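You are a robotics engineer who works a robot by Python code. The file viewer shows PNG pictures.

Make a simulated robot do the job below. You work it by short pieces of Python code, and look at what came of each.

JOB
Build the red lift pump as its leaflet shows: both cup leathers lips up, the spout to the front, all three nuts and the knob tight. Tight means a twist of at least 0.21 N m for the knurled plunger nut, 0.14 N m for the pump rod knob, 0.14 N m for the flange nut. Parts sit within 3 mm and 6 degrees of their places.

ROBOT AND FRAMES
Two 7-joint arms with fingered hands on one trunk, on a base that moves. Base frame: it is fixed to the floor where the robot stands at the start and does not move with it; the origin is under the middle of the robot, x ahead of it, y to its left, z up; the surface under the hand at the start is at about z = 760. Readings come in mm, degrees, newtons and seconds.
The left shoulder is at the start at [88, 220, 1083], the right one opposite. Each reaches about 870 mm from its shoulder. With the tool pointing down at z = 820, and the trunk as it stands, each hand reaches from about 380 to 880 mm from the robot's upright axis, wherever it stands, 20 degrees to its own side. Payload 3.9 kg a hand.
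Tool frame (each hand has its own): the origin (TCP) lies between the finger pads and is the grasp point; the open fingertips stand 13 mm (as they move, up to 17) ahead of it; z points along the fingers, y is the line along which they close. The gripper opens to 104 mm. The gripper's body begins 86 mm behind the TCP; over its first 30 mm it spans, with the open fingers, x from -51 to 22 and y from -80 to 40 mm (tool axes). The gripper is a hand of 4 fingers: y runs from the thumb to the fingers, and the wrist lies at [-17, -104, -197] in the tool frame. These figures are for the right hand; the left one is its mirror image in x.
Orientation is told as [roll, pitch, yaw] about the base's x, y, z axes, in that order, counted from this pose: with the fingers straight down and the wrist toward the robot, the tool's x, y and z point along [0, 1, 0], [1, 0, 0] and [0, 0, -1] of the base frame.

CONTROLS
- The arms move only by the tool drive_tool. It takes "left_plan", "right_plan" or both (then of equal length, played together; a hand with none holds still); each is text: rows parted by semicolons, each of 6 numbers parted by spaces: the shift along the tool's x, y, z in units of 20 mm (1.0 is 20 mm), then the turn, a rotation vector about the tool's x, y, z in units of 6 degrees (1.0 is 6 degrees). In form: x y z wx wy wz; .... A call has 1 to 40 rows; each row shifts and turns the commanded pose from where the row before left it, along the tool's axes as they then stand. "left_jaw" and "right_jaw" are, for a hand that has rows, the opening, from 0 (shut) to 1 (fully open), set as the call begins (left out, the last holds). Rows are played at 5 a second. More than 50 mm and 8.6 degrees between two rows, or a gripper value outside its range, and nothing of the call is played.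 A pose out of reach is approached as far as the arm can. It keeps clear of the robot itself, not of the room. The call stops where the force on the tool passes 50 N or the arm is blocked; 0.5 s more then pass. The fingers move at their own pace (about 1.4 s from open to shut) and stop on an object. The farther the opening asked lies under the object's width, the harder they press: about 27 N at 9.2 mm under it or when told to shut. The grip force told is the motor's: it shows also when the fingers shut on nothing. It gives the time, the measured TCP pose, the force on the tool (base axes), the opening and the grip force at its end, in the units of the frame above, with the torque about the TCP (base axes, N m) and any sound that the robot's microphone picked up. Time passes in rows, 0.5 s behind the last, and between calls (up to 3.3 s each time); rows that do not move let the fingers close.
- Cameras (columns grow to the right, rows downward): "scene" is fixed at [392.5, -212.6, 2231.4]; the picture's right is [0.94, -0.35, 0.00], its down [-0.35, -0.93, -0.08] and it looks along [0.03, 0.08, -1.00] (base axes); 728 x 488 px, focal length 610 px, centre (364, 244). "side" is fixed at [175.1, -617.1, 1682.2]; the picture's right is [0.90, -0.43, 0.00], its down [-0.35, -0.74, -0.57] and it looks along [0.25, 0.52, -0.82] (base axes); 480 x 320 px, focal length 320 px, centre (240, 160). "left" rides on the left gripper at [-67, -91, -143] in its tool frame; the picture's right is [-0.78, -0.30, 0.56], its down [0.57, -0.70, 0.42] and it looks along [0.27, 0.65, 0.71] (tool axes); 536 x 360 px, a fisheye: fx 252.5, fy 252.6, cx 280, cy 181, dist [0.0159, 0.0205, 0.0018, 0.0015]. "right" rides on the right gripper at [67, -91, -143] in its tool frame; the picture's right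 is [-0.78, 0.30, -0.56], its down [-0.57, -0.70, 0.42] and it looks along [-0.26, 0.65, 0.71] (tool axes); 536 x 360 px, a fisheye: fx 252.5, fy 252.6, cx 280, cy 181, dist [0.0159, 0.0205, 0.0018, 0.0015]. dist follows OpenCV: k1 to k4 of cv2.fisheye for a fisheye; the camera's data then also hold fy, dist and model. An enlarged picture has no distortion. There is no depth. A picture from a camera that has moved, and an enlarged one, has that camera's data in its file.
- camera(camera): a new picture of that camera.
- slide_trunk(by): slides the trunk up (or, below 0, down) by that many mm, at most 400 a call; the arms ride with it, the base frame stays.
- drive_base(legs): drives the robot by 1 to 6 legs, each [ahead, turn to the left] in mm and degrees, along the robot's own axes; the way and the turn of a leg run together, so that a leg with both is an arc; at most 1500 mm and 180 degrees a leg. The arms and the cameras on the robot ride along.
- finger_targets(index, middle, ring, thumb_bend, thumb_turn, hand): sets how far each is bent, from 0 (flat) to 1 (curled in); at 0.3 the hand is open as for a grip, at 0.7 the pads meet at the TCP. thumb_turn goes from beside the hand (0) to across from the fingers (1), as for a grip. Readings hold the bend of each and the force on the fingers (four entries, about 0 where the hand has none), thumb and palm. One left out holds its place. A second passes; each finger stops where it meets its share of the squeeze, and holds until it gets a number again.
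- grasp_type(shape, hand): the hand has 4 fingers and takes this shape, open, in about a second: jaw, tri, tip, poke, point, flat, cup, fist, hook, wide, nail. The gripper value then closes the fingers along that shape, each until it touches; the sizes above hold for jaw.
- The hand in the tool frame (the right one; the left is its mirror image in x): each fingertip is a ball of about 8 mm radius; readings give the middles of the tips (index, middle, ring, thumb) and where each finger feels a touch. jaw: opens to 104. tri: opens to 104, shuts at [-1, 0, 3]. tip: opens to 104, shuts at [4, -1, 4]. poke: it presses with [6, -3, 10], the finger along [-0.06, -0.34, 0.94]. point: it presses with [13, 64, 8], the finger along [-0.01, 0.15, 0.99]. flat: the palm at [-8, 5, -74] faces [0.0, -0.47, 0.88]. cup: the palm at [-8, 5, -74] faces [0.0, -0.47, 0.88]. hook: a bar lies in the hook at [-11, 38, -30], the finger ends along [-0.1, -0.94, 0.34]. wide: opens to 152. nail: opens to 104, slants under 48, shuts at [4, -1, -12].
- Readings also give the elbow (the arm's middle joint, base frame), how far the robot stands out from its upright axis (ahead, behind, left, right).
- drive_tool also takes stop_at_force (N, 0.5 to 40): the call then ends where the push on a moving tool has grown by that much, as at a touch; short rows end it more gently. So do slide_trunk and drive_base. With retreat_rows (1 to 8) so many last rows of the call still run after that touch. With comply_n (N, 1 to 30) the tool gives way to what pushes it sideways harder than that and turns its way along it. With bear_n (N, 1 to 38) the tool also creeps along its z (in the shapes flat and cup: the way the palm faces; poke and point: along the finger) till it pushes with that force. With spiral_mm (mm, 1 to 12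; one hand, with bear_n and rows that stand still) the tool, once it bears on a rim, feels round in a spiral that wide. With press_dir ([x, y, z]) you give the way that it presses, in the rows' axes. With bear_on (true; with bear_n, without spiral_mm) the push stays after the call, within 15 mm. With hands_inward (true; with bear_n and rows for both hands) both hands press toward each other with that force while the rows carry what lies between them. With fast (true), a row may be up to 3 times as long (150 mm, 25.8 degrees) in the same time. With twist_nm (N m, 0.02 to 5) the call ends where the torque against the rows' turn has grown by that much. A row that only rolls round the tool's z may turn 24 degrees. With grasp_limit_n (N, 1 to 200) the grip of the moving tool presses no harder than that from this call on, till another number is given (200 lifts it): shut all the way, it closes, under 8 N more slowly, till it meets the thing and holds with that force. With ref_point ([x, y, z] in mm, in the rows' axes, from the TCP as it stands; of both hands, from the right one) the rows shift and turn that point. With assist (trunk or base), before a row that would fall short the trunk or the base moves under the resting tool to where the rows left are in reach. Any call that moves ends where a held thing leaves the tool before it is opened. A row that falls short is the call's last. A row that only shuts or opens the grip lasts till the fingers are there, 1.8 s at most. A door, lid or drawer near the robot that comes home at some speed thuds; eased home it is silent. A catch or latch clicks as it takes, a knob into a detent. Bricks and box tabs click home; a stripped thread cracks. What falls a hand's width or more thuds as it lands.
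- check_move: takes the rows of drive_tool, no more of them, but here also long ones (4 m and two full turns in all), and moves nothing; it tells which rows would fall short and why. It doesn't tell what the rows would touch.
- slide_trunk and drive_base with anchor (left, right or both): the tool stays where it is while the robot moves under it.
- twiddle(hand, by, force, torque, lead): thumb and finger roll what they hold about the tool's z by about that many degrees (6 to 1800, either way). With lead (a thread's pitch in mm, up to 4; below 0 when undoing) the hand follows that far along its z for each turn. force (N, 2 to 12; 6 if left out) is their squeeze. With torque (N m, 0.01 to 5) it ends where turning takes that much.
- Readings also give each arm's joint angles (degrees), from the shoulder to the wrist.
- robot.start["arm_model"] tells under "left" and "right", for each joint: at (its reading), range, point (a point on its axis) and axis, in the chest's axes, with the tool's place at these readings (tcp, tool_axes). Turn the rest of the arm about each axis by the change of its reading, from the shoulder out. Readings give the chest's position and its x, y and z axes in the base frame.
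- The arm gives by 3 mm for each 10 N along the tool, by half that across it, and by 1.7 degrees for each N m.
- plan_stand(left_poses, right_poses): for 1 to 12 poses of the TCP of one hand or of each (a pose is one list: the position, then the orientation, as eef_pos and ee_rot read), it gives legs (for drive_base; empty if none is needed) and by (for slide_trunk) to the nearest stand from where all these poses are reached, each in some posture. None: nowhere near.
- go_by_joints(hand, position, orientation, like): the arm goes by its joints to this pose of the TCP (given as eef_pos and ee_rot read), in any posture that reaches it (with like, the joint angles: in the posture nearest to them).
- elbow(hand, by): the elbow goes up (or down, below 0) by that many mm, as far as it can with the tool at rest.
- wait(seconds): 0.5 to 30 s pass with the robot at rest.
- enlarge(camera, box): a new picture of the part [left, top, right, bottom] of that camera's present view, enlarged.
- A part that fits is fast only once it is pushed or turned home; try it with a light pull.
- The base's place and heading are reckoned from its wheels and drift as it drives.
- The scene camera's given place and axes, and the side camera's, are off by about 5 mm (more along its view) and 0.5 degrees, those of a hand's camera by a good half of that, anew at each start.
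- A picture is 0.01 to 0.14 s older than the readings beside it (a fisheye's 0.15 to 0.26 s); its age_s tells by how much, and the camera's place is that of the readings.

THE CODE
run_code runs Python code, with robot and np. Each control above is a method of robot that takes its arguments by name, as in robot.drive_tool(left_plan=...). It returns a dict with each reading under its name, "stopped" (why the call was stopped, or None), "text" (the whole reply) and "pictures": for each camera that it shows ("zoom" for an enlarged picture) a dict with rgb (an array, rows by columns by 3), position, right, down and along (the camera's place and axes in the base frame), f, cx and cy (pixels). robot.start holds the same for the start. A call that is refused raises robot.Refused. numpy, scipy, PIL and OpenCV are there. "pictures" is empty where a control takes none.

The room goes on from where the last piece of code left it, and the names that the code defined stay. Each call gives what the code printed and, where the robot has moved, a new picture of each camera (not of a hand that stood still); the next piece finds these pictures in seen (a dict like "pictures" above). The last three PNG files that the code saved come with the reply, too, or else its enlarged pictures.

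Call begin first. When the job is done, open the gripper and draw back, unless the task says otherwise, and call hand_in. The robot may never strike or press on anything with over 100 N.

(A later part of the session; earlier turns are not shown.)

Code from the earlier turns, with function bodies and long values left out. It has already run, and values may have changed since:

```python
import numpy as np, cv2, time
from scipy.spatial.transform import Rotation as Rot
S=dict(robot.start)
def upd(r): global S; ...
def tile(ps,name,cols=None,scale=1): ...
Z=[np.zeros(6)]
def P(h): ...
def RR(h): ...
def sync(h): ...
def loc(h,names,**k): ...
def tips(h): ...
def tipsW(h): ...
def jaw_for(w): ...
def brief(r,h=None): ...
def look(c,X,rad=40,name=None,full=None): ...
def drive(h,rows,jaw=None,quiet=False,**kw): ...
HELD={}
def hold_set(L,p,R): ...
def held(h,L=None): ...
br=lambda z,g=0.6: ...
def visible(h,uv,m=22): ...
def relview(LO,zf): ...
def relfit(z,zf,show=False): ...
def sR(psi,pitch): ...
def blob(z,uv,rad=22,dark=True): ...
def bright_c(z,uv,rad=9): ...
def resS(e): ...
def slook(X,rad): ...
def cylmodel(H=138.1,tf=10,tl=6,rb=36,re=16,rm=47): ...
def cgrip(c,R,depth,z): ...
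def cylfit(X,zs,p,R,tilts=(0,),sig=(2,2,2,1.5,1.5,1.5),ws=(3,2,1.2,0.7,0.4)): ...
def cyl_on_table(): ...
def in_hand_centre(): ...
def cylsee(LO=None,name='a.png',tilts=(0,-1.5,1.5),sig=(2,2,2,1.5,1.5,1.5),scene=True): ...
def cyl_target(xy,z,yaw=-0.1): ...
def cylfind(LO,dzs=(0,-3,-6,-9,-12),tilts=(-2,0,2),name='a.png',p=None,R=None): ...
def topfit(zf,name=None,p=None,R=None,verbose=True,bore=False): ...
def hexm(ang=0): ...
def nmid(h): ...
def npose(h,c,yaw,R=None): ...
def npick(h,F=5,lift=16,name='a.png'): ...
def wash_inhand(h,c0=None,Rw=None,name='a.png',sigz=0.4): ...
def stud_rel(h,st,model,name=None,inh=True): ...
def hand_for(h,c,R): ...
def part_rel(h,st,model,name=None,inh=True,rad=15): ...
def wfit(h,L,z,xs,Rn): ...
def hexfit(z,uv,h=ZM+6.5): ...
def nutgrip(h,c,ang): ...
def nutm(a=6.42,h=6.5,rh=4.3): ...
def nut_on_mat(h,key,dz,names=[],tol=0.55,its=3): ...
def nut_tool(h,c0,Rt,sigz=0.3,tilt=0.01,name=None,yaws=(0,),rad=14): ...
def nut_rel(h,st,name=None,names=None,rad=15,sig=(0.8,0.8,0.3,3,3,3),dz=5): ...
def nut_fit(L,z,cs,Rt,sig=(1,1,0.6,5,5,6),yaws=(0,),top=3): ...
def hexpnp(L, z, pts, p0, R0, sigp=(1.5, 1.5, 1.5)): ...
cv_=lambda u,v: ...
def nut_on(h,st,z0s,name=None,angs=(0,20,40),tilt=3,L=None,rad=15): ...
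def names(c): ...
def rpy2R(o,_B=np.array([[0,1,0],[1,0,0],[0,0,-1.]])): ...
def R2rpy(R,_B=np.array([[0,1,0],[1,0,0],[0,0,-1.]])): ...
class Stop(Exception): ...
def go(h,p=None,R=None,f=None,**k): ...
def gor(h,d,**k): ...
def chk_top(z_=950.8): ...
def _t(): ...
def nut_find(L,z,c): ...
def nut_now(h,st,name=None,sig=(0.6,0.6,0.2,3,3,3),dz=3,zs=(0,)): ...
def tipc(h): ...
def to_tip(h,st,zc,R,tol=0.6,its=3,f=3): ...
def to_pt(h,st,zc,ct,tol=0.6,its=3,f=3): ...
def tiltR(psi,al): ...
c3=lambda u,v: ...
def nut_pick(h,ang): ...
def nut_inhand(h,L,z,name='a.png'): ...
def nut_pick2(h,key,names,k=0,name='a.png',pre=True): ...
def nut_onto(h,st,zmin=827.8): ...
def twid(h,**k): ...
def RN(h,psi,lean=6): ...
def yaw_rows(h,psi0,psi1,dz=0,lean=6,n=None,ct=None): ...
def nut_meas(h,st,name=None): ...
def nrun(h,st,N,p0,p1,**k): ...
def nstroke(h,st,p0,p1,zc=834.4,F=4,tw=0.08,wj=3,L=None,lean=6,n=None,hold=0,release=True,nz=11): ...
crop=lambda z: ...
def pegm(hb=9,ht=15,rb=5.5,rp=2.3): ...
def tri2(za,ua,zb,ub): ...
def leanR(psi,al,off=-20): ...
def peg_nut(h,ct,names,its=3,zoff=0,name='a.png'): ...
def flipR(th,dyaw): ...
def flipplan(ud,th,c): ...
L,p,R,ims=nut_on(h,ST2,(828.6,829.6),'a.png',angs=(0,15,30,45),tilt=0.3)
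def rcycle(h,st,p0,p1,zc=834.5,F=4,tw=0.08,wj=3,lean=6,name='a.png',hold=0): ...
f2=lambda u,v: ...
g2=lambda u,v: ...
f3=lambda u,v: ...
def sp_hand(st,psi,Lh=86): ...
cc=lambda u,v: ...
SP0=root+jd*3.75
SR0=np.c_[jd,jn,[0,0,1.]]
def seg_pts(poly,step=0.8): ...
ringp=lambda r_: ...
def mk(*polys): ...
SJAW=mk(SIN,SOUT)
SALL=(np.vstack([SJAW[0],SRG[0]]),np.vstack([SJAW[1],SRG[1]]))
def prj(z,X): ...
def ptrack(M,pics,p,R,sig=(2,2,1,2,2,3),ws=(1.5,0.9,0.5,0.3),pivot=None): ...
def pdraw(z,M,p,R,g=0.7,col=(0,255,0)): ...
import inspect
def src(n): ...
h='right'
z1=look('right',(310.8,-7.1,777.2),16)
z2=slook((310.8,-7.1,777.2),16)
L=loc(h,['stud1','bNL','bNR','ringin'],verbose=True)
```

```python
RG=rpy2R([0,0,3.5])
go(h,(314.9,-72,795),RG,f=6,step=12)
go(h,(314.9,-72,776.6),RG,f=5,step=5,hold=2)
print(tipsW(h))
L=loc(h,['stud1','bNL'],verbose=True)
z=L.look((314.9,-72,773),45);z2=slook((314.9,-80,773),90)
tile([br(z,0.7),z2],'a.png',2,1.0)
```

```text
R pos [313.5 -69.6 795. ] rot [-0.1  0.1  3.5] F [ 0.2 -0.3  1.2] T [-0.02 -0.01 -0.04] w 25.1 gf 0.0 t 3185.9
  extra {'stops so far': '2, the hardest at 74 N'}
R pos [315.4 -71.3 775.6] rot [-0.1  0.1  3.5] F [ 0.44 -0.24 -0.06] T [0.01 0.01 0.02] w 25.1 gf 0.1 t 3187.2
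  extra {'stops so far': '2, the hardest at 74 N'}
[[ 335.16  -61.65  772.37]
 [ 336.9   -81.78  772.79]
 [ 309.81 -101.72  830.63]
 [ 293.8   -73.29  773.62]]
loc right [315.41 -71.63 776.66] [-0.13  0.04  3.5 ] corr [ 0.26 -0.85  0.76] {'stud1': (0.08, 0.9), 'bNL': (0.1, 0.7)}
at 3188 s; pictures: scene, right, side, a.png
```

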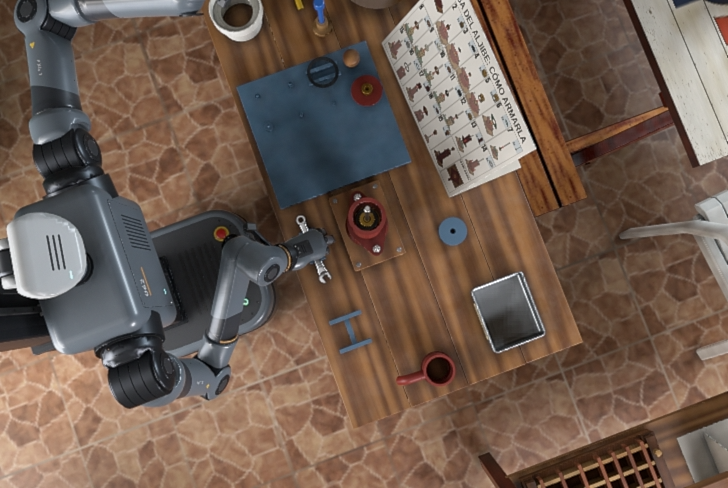

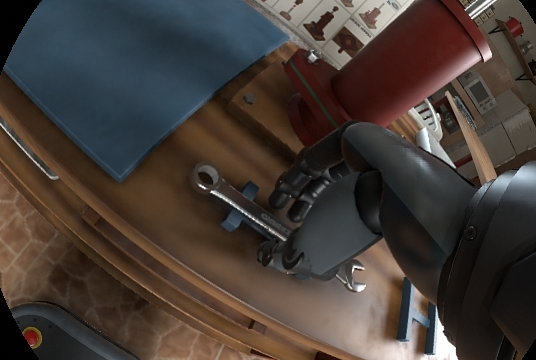

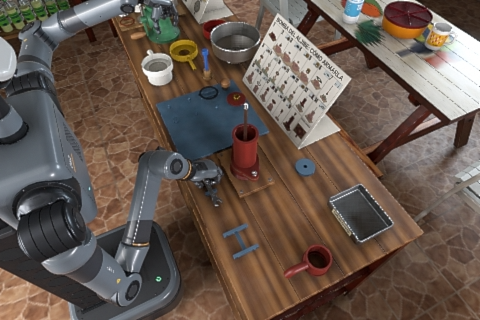

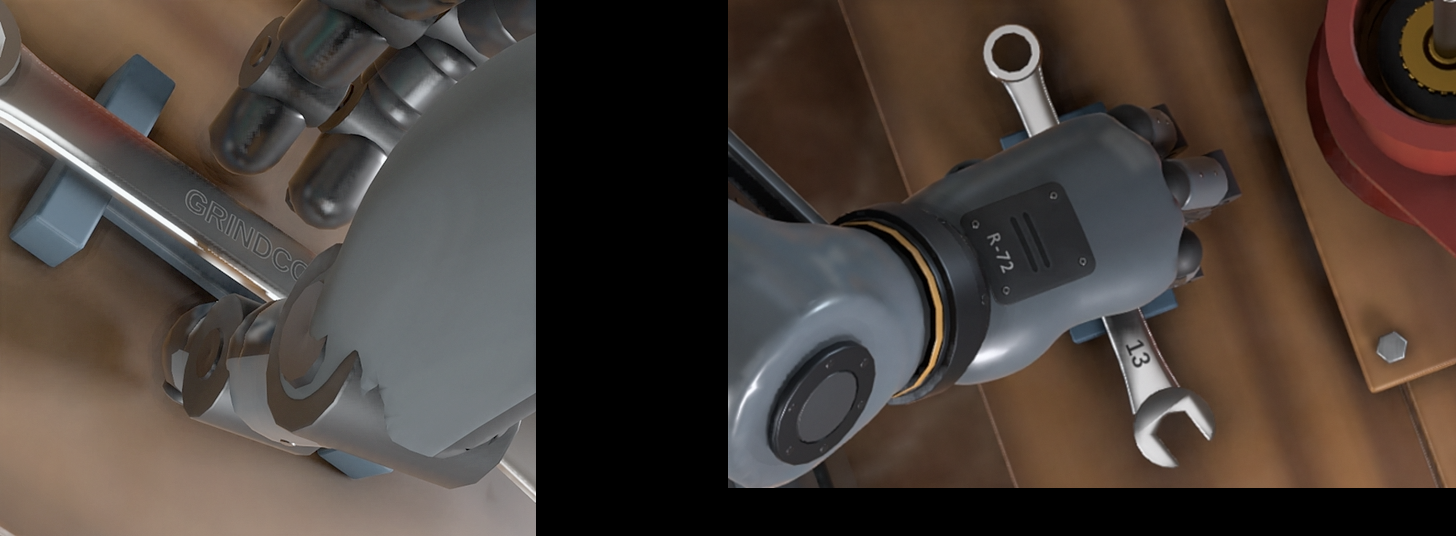

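```python
def sp_ring(p,R): return p+R@SPR
SPR=SR0.T@(np.array([310.8,-7.1,777.2])-SP0);print(SPR)
zj=L.look(SP0,22);zr=L.look((310.8,-7.1,777.2),22);sj=slook(SP0,25);sr=slook((310.8,-7.1,777.2),25)
p_,R_,n_=ptrack(SALL,[zj,zr,sj,sr],SP0,SR0,sig=(1,1,1,1,1,1),pivot=(314.9,-72,773))
print(p_,Rot.from_matrix(R_).as_euler('xyz',degrees=True),n_,sp_ring(p_,R_))
tile([pdraw(z,SALL,p_,R_) for z in (zj,zr,sj,sr)],'a.png',2,0.9)
```

```text
[-146.01   35.95    1.7 ]
[ 320.16 -157.05  775.66] [ -0.76   0.54 -72.55] 385 [310.71  -6.98 778.25]
at 3188 s; pictures: a.png
```

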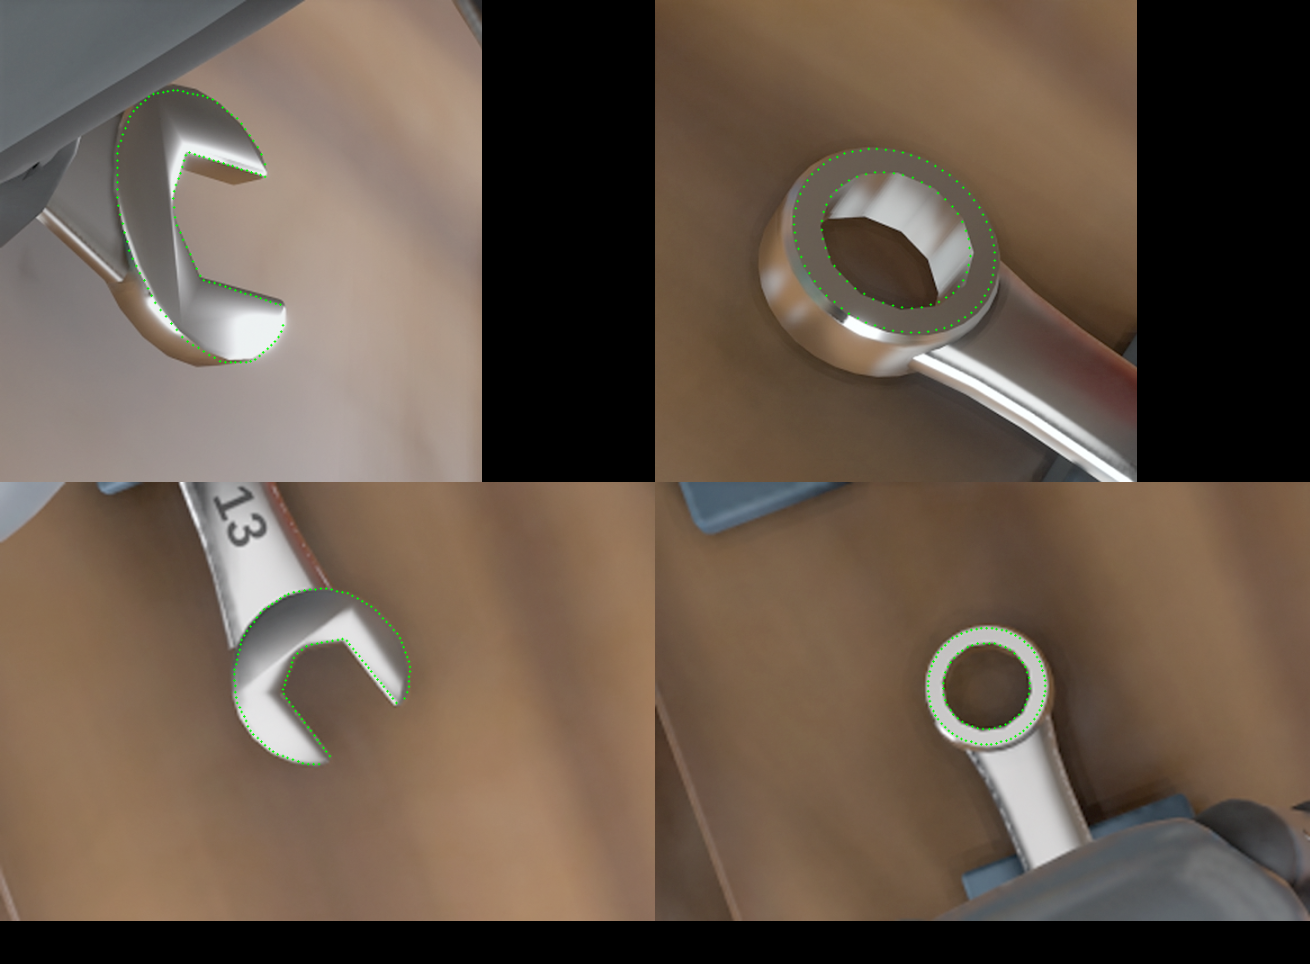

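```python
SPREST=(p_.copy(),R_.copy());GREST=(P(h).copy(),RR(h).copy())
r=drive(h,Z*3,jaw=jaw_for(16),quiet=True)
r=drive(h,Z*8,jaw=0,grasp_limit_n=12);print(tips(h))
def sp_meas(p,R,names=('stud1','bNL'),scene=True,sig=(1.5,1.5,1.5,4,4,2),name='a.png',piv=None):
    L=loc(h,list(names),verbose=False)
    pics=[L.look(p,22),L.look(sp_ring(p,R),22)]
    if scene: pics+=[slook(p,25),slook(sp_ring(p,R),25)]
    p2,R2,n=ptrack(SALL,pics,p,R,sig=sig,ws=(2.5,1.5,0.9,0.5,0.3),pivot=L.p if piv is None else piv)
    print('spanner',p2,Rot.from_matrix(R2).as_euler('xyz',degrees=True),'inl',n,'| hand',L.p,'rel',L.R.T@(p2-L.p))
    if name: tile([pdraw(z,SALL,p2,R2) for z in pics],name,2,0.8)
    return L,p2,R2
L,p_,R_=sp_meas(p_,R_)
```

```text
R pos [315.3 -71.3 775.6] rot [-0.1  0.1  3.5] F [ 0.19 -0.21  0.09] T [-0.01  0.03  0.01] w 8.9 gf 12.7 t 3190.7
   touch [[8.1, 5.9, 2.2], [-11.4, 6.2, 3.4], None, [-1.8, -7.2, 2.6]] ff [5.3, 4.9, 0.1, 0.0, 10.5]
  extra {'stops so far': '2, the hardest at 74 N'}
[[  7.7  11.4   3.6]
 [-11.3  10.7   3.6]
 [-29.5  -4.9 -64.1]
 [ -0.6 -12.5   2.6]]
spanner [ 318.93 -157.1   775.91] [ -0.25  -0.54 -73.65] inl 352 | hand [315.43 -71.63 776.54] rel [-85.52  -1.73   0.82]
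at 3191 s; pictures: scene, right, side, a.png
```

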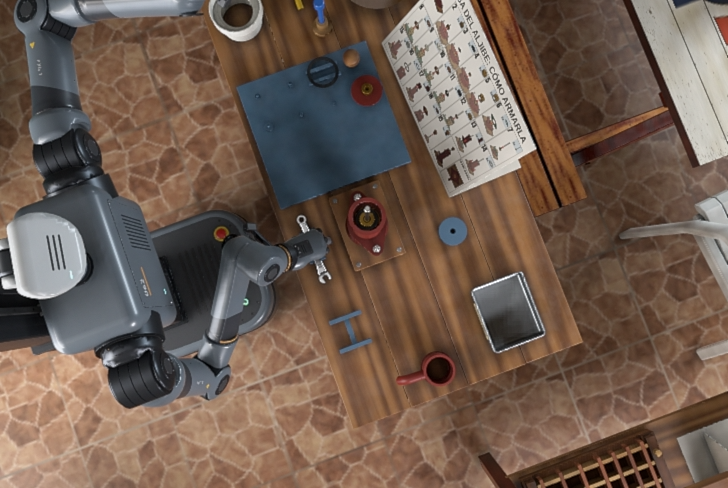

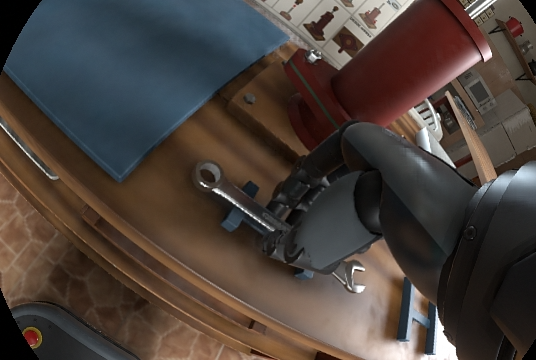

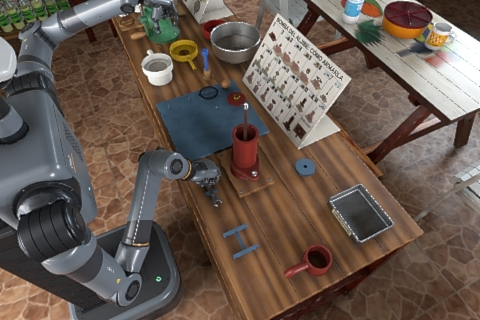

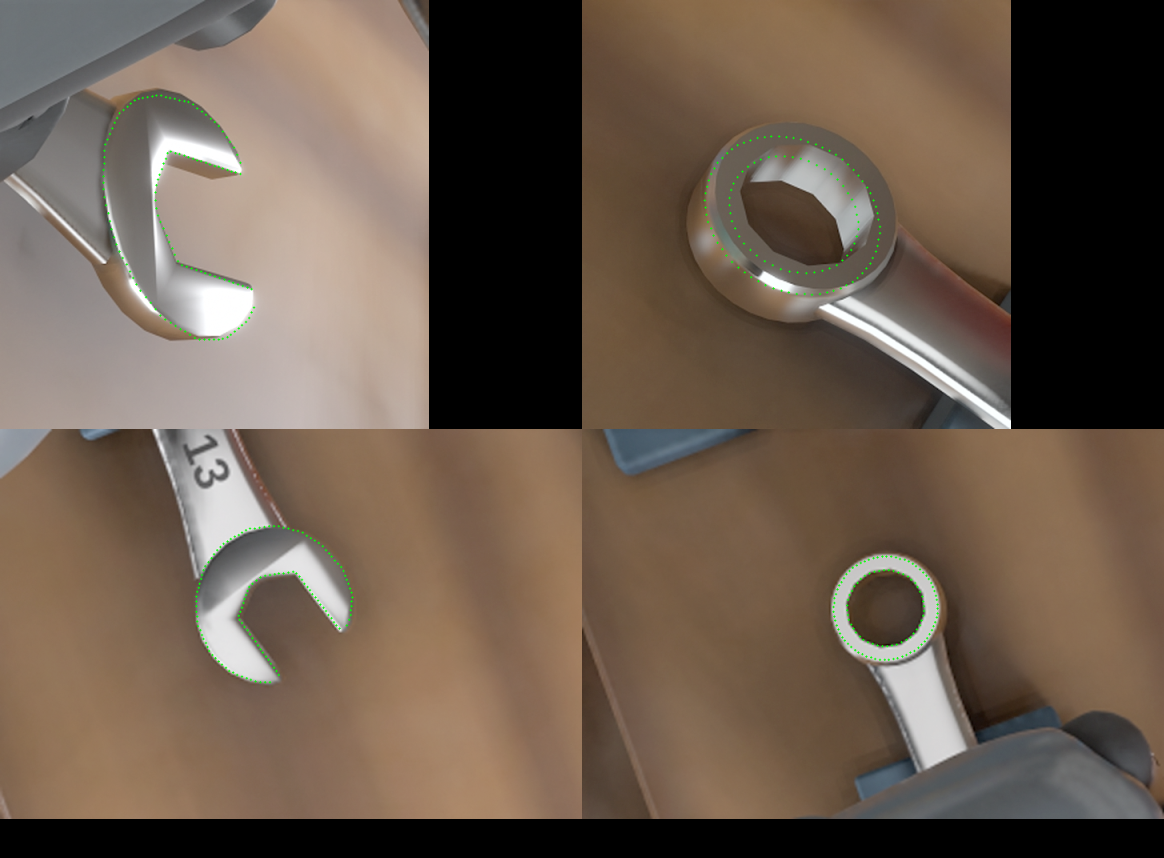

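```python
def sp_meas(p,R,names=('stud1','bNL'),scene=True,sig=(1.5,1.5,1.5,4,4,2),name='a.png',piv=None,ring=True):
    L=loc(h,list(names),verbose=False)
    pics=[L.look(p,22),L.look(sp_ring(p,R),22)]
    if scene: pics+=[slook(p,25)]+([slook(sp_ring(p,R),25)] if ring else [])
    res=[]
    for ws in((2.5,1.5,0.9,0.5,0.3),(1.2,0.8,0.5,0.3)):
        res.append(ptrack(SALL,pics,p,R,sig=sig,ws=ws,pivot=L.p if piv is None else piv))
    p2,R2,n=max(res,key=lambda x:x[2])
    for dz in(1.5,-1.5):
        D=Rot.from_rotvec(R2[:,1]*dz/150).as_matrix()
        res.append(ptrack(SALL,pics,p2,D@R2,sig=sig,ws=(0.8,0.5,0.3),pivot=L.p))
    p2,R2,n=max(res,key=lambda x:x[2])
    print('spanner',p2,Rot.from_matrix(R2).as_euler('xyz',degrees=True),'inl',n,'| hand',L.p,'rel',L.R.T@(p2-L.p),'ring rel',L.R.T@(sp_ring(p2,R2)-L.p))
    if name: tile([pdraw(z,SALL,p2,R2) for z in pics],name,2,0.8)
    return L,p2,R2
L,p_,R_=sp_meas(p_,R_);hold_set(L,p_,R_);print(HELD)
gor(h,(0,0,12),step=4,hold=1)
L,p_,R_=sp_meas(*held(h));hold_set(L,p_,R_)
upd(robot.wait(seconds=4))
L,p_,R_=sp_meas(*held(h));hold_set(L,p_,R_)
```

```text
spanner [ 319.02 -157.32  775.72] [  1.69   0.12 -73.69] inl 390 | hand [315.4  -71.65 776.55] rel [-85.73  -1.63   1.03] ring rel [64.6   1.03 -2.4 ]
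{'right': (array([-85.73,  -1.63,   1.03]), array([[-0.98,  0.22, -0.01],
       [ 0.22,  0.97, -0.03],
       [ 0.  , -0.03, -1.  ]])), 'left': (array([-0.51, -1.84,  7.88]), array([[-0.35,  0.76, -0.55],
       [ 0.94,  0.3 , -0.18],
       [ 0.03, -0.58, -0.81]]))}
R pos [314.5 -69.7 787.5] rot [0.  0.1 3.5] F [ 0.  -1.  -0.6] T [ 0.   -0.02  0.04] w 5.0 gf 5.6 t 3192.4
  extra {'stops so far': '2, the hardest at 74 N'}
Traceback (most recent call last):
  File "code402", line 18, in <module>
    L,p_,R_=sp_meas(*held(h));hold_set(L,p_,R_)
            ~~~~~~~^^^^^^^^^^
  File "code402", line 7, in sp_meas
    res.append(ptrack(SALL,pics,p,R,sig=sig,ws=ws,pivot=L.p if piv is None else piv))
               ~~~~~~^^^^^^^^^^^^^^^^^^^^^^^^^^^^^^^^^^^^^^^^^^^^^^^^^^^^^^^^^^^^^^^
  File "code391", line 46, in ptrack
    x=least_squares(f,x,x_scale=np.maximum(sig,0.02),max_nfev=12).x
      ~~~~~~~~~~~~~^^^^^^^^^^^^^^^^^^^^^^^^^^^^^^^^^^^^^^^^^^^^^^
  File "code391", line 43, in f
    d=((prj(z,pc+X0[ok]@Rc_.T)-tg[ok])*nn[ok]).sum(1)/ppm[ok];sc=0.15+0.2*w
        ~~~~~~~~~~~~~~~~~~~~~~^~~~~~~
ValueError: operands could not be broadcast together with shapes (0,) (0,2)
at 3193 s; pictures: scene, right, side, a.png
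```

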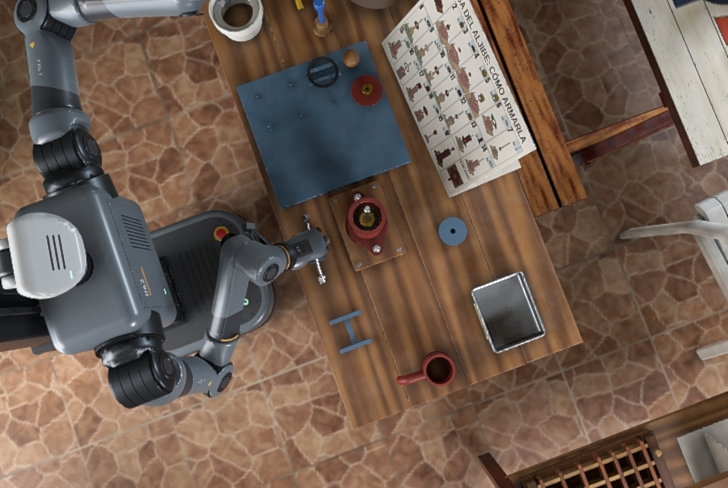

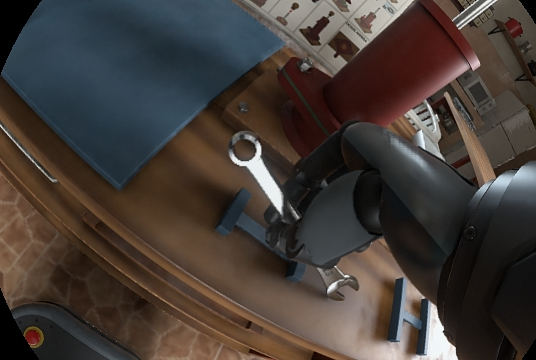

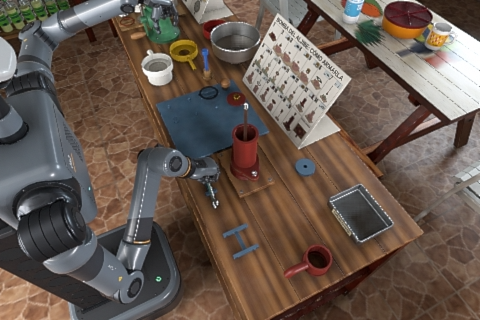

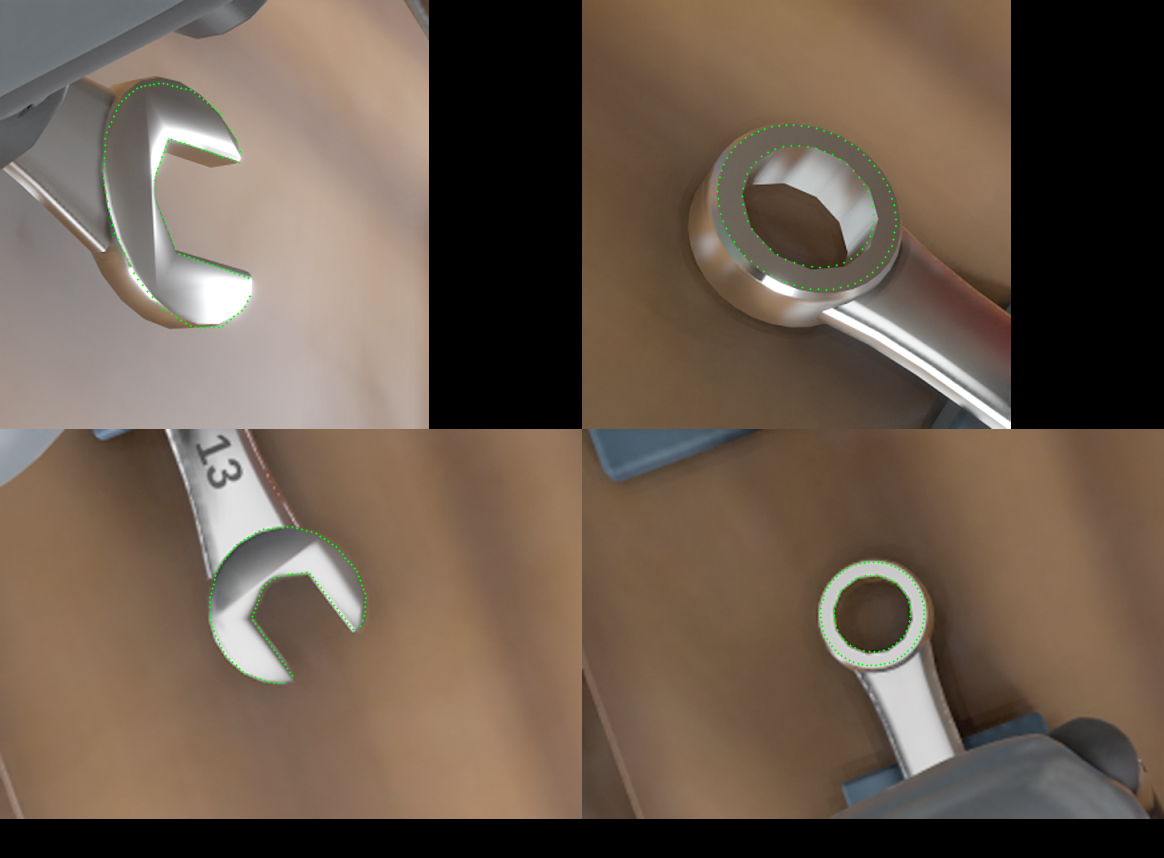

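```python
upd(robot.wait(seconds=0.5));brief(S,h);print(tips(h))
z=look('right',P(h),100);z2=slook((314.9,-80,785),90);z3=look('side',P(h),100)
tile([br(z,0.7),z2,br(z3,0.7)],'a.png',2,1.0)
```

```text
R pos [314.6 -69.8 787.3] rot [-0.1  0.1  3.5] F [-0.19  0.35 -0.58] T [-0.01  0.03  0.01] w 4.0 gf 5.6 t 3193.4
   touch [None, [-12.1, 1.3, -2.4], None, None] ff [0.2, 0.3, 0.0, 0.0, 0.0]
  extra {'right hand out of reach, approached as far as the arm can': 'row 1', 'stops so far': '2, the hardest at 74 N', 'fingers rolled': 41.0, 'strokes': 1}
[[  7.2   6.8   3.6]
 [-10.8   7.1   1.9]
 [-30.6  -4.6 -62.5]
 [  0.   -5.8   1.4]]
at 3194 s; pictures: scene, side, a.png
```

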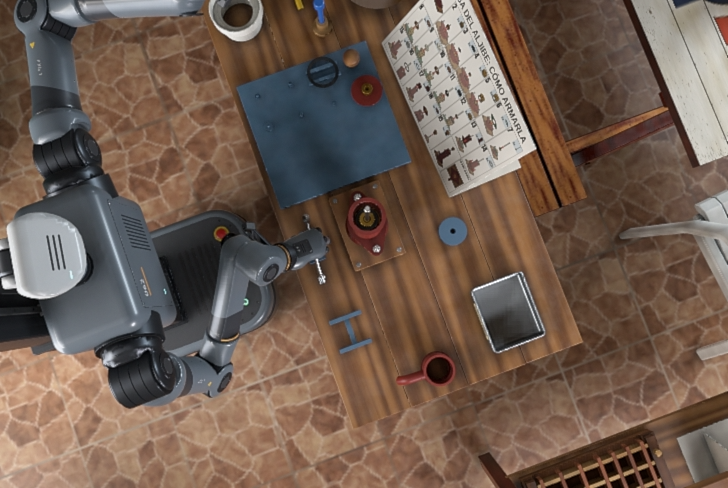

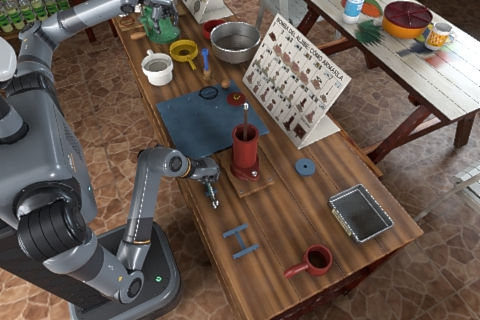

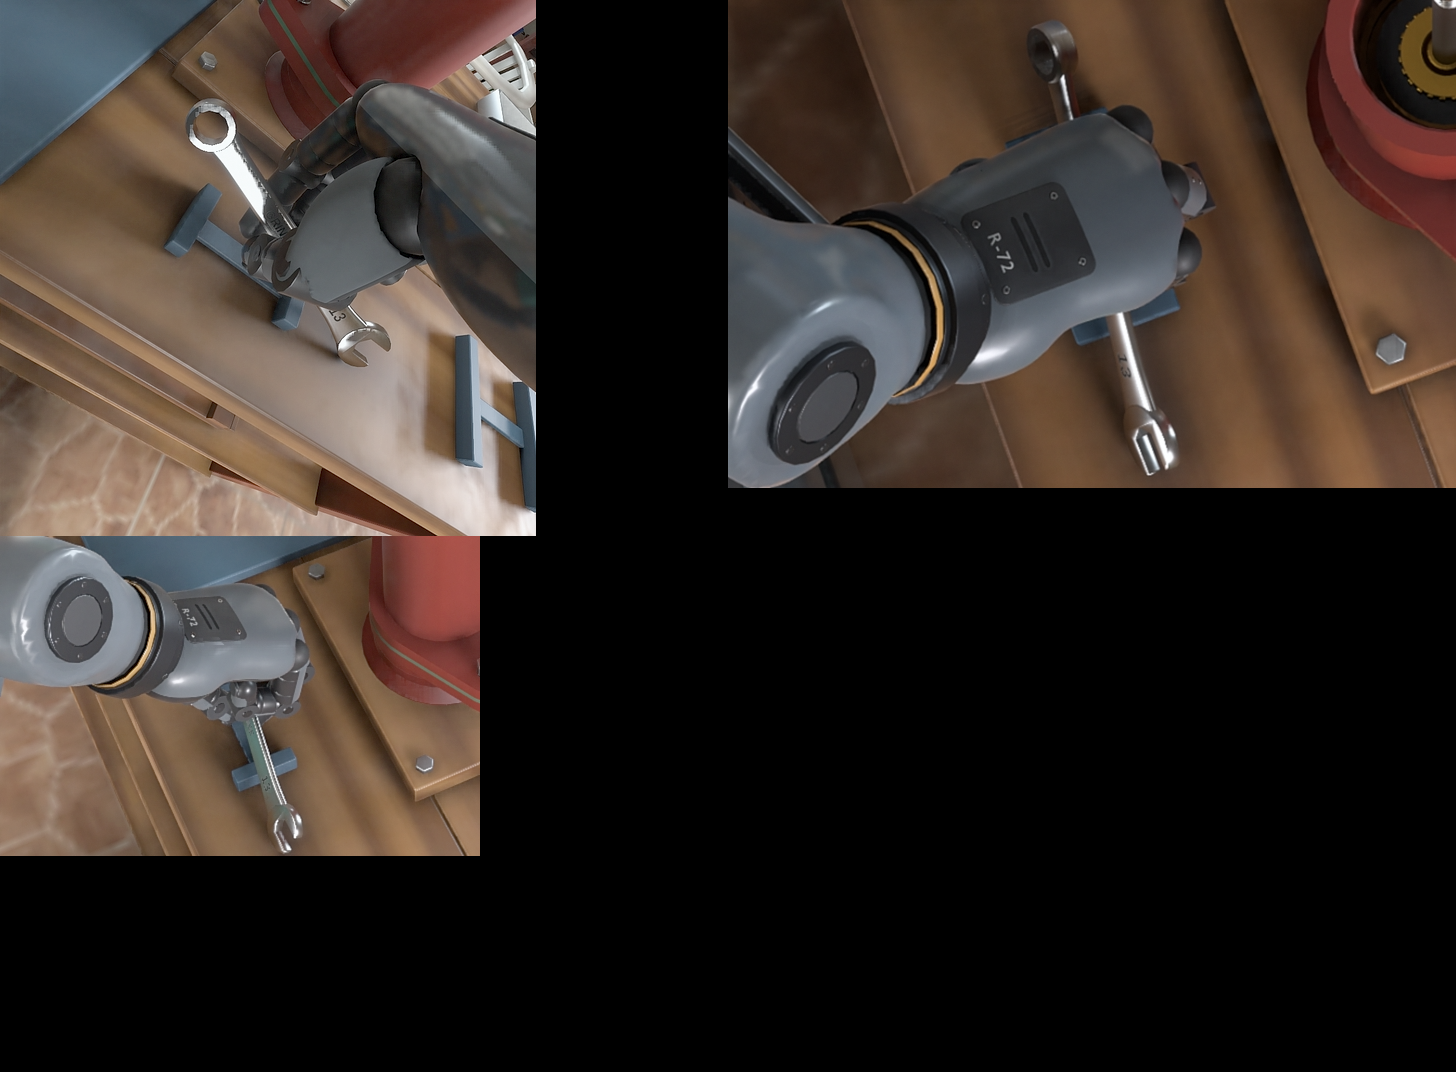

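```python
L=loc(h,['stud1','bNL'],verbose=False)
zr=L.look((322,-8,800),25);zj=L.look((310,-157,775),25);sr=slook((322,-8,800),30);sj=slook((310,-157,775),30)
tile([br(z,0.7) for z in(zr,zj,sr,sj)],'a.png',2,1.0)
print([z['rgb'].shape for z in(zr,zj,sr,sj)]);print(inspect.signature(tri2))
```

```text
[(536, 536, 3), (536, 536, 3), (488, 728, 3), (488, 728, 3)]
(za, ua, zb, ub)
at 3194 s; pictures: a.png
```

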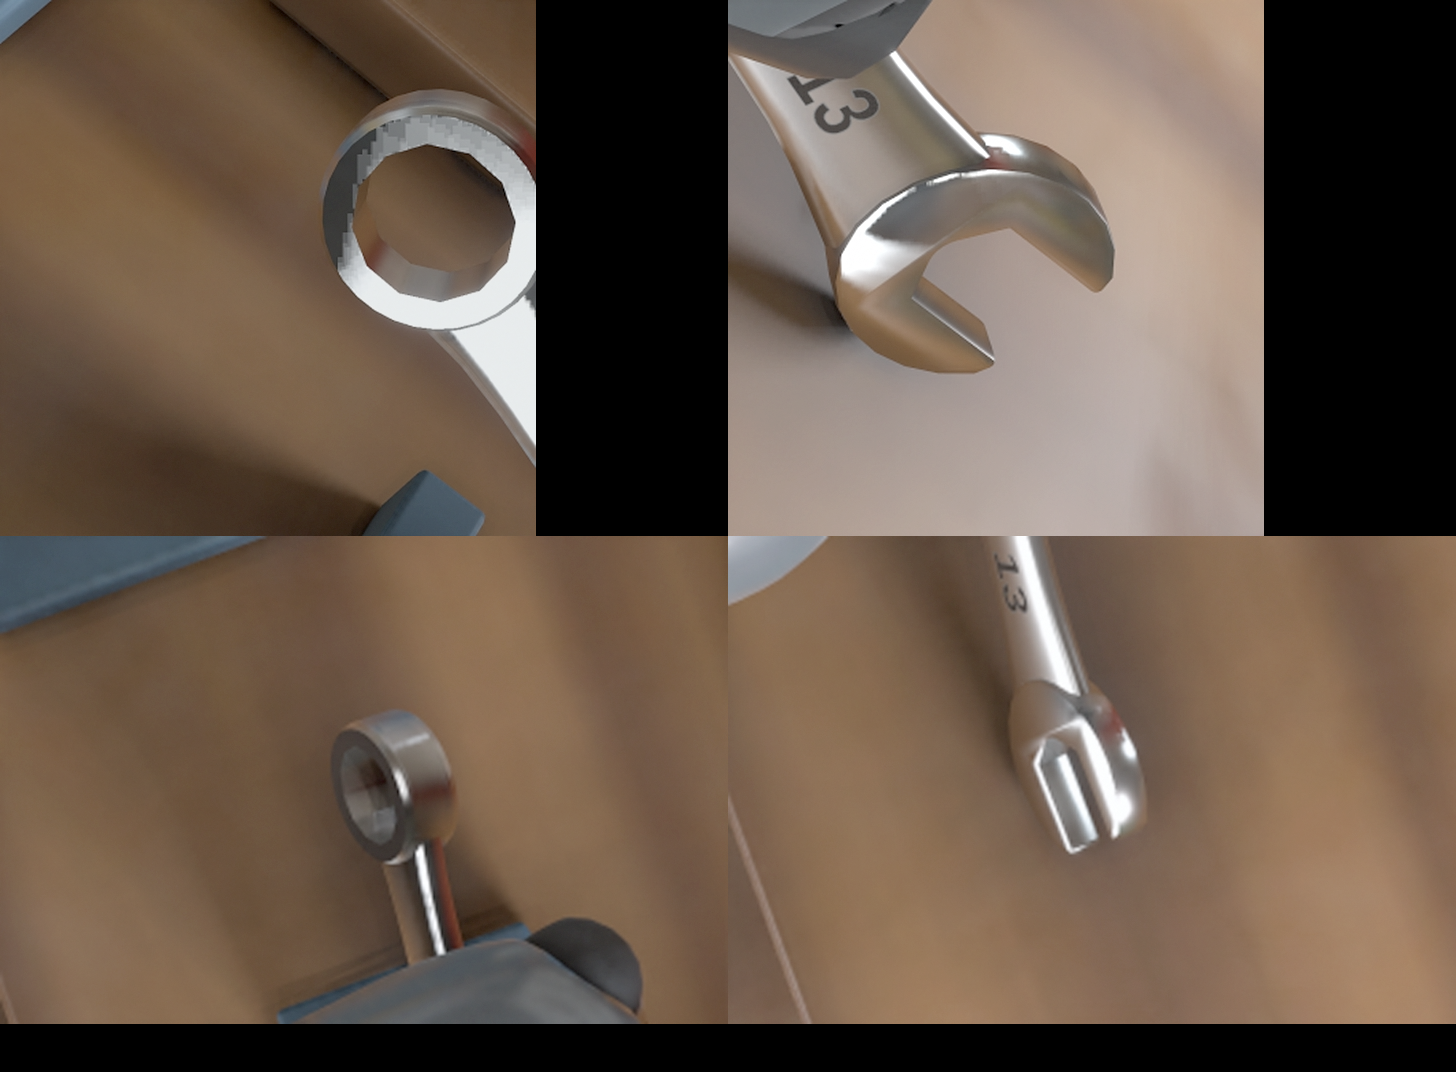

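```python
a=tri2(zr,(434,223),sr,(366,795-536));print(a)
b=tri2(zj,(1100-728,291),sj,(1112-728,838-536));print(b)
c=tri2(zj,(992-728,364),sj,(1070-728,852-536));print(c)
g=lambda t:np.array(t[0] if isinstance(t,tuple) else t)
X=SJAW[0];print(X[np.argsort(-X[:,0])[:6]])
ta=X[X[:,1]>0];ta=ta[ta[:,0].argmax()];tb=X[X[:,1]<0];tb=tb[tb[:,0].argmax()]
A_=np.array([SPR,ta,tb]);B_=np.array([g(a),g(b),g(c)])
Rr,_=Rot.align_vectors(B_-B_.mean(0),A_-A_.mean(0));R_=Rr.as_matrix();p_=B_.mean(0)-R_@A_.mean(0)
p_,R_,n_=ptrack(SALL,[zr,zj,sr,sj],p_,R_,sig=(1,1,1,4,4,4))
print(p_,R_,n_,sp_ring(p_,R_))
tile([pdraw(z,SALL,p_,R_) for z in (zj,zr,sj,sr)],'a.png',2,0.8)
```

```text
[321.94 -15.14 819.1 ]
[ 310.92 -168.48  780.88]
[ 303.6  -167.82  767.96]
[[ 9.74  8.56  0.  ]
 [ 9.73 -9.22  0.  ]
 [ 9.68 -7.06  0.  ]
 [ 9.48  7.07  0.  ]
 [ 9.27  9.56  0.  ]
 [ 9.18 -9.93  0.  ]]
[ 307.4  -158.02  774.78] [[ 0.02  0.51 -0.86]
 [-1.   -0.06 -0.06]
 [-0.09  0.86  0.51]] 358 [322.07 -14.98 818.83]
at 3194 s; pictures: a.png
```

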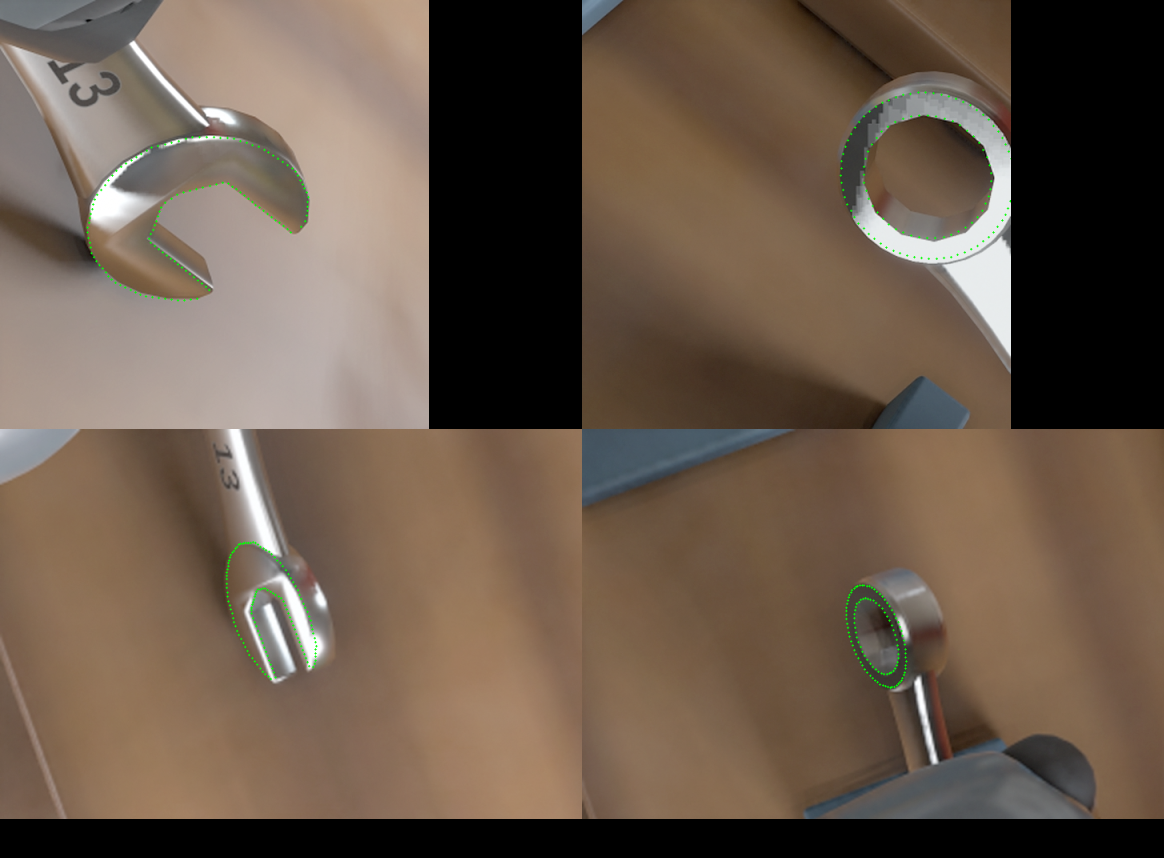

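```python
go(h,(312.5,-71,775),RG,f=4,step=3,hold=1)
ims=[]
for w in(6.5,10,13.5,17,24):
    r=drive(h,Z*3,jaw=jaw_for(w),grasp_limit_n=200,quiet=True);print(w,S['right_gripper_width'],S.get('right_finger forces'),r.get('sound'),r.get('stopped'))
    ims.append(br(look('right',(315,-72,780),100),0.7))
tile(ims+[slook((314.9,-80,775),90)],'a.png',3,0.7)
```

```text
R pos [312.4 -69.8 776.8] rot [ 0.6 -0.5  3.3] F [-0.5  0.6  0.7] T [0.   0.   0.02] w 0.4 gf 11.6 t 3196.1
   touch [[9.2, 7.3, -12.4], None, None, None] ff [0.5, 0.1, 0.1, 0.1, 0.0]
  STOPPED: stopped in row 6 (right hand): the force on the tool changed by as much as was asked; the commanded pose now l
  extra {'stops so far': '2, the hardest at 74 N'}
Traceback (most recent call last):
  File "code406", line 1, in <module>
    go(h,(312.5,-71,775),RG,f=4,step=3,hold=1)
    ~~^^^^^^^^^^^^^^^^^^^^^^^^^^^^^^^^^^^^^^^^
  File "code321", line 11, in go
    if r.get('stopped'): raise Stop(r['stopped'])
                         ^^^^^^^^^^^^^^^^^^^^^^^^
Stop: stopped in row 6 (right hand): the force on the tool changed by as much as was asked; the commanded pose now lies on the row's line, as far along as the tool got
at 3196 s; pictures: scene, right, side
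```

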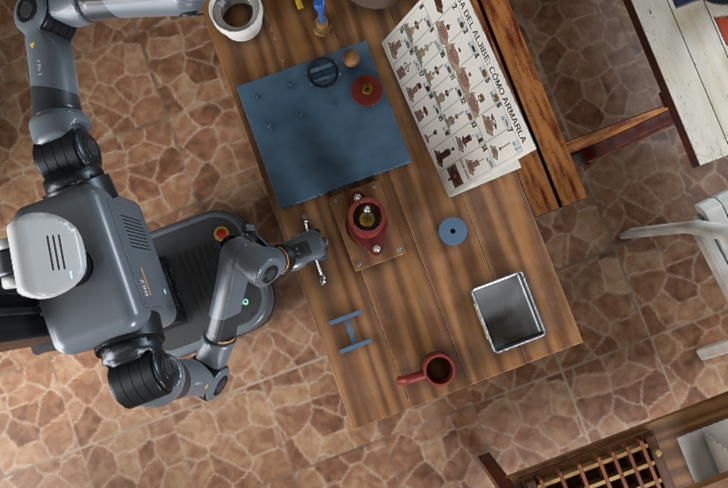

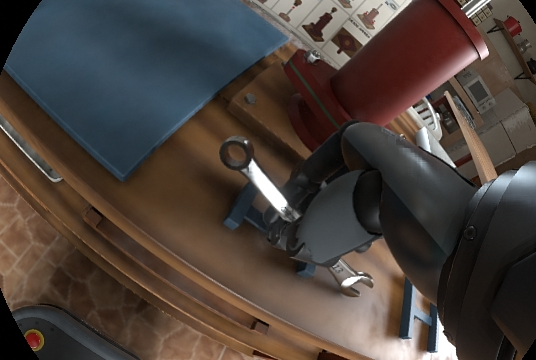

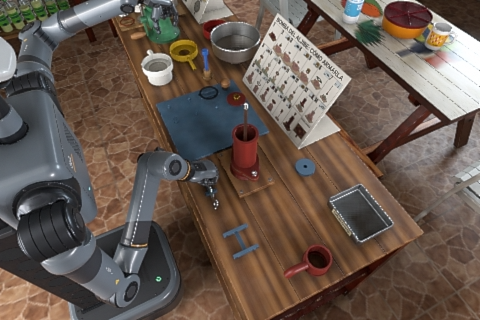

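```python
sync(h)
L=loc(h,['stud1','bNL'],verbose=False)
zr=L.look((315,-12,803),28);zj=L.look((308,-157,775),25);sr=slook((315,-12,803),30);sj=slook((308,-157,775),30)
tile([br(z,0.7) for z in(zr,zj,sr,sj)],'a.png',2,0.8)
```

```text
at 3197 s; pictures: scene, side, a.png
```

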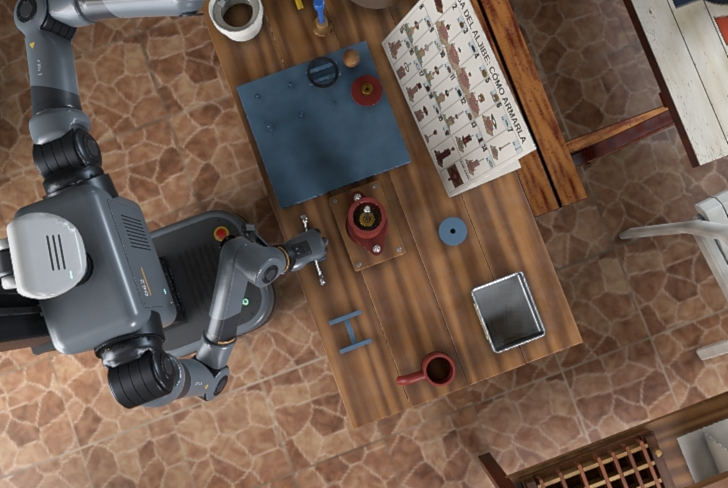

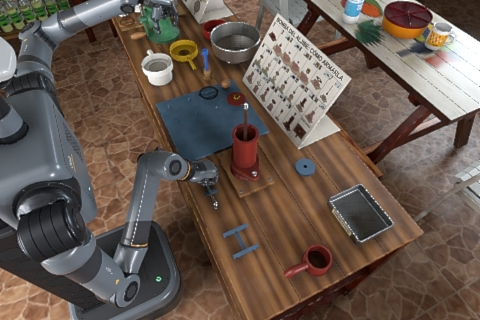

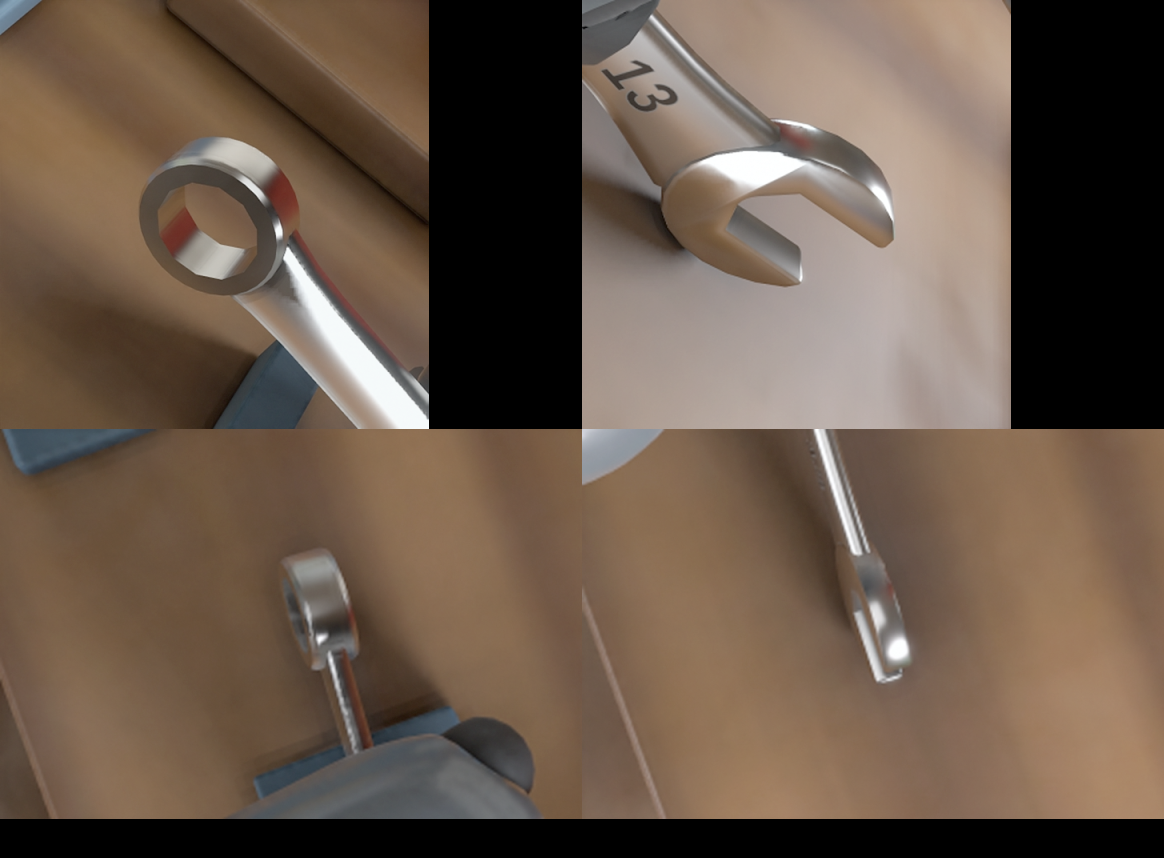

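```python
ims=[]
for w in(4,7.5,11,14.5,18,25):
    r=drive(h,Z*3,jaw=jaw_for(w),grasp_limit_n=200,quiet=True);print(w,S['right_gripper_width'],S.get('right_finger forces'),[ (k,v) for k,v in r.items() if 'sound' in k or 'hear' in k],r.get('stopped'))
    ims.append(br(look('right',(315,-72,780),100),0.7))
tile(ims,'b.png',3,0.7)
tile([slook((314.9,-80,775),100)],'a.png',1,1)
```

```text
4 1.2 [2.6, 0.3, 0.0, 0.0, 0.9, 0.0] [] None
7.5 6.2 [0.3, 0.3, 0.0, 0.0, 0.3, 0.0] [] None
11 10.3 [0.0, 0.2, 0.0, 0.0, 0.1, 0.0] [] None
14.5 13.8 [0.0, 0.0, 0.1, 0.0, 0.0, 0.0] [] None
18 17.6 [0.0, 0.0, 0.0, 0.1, 0.0, 0.1] [] None
25 24.8 [0.0, 0.0, 0.0, 0.0, 0.0, 0.0] [] None
at 3206 s; pictures: scene, right, side, b.png, a.png
```

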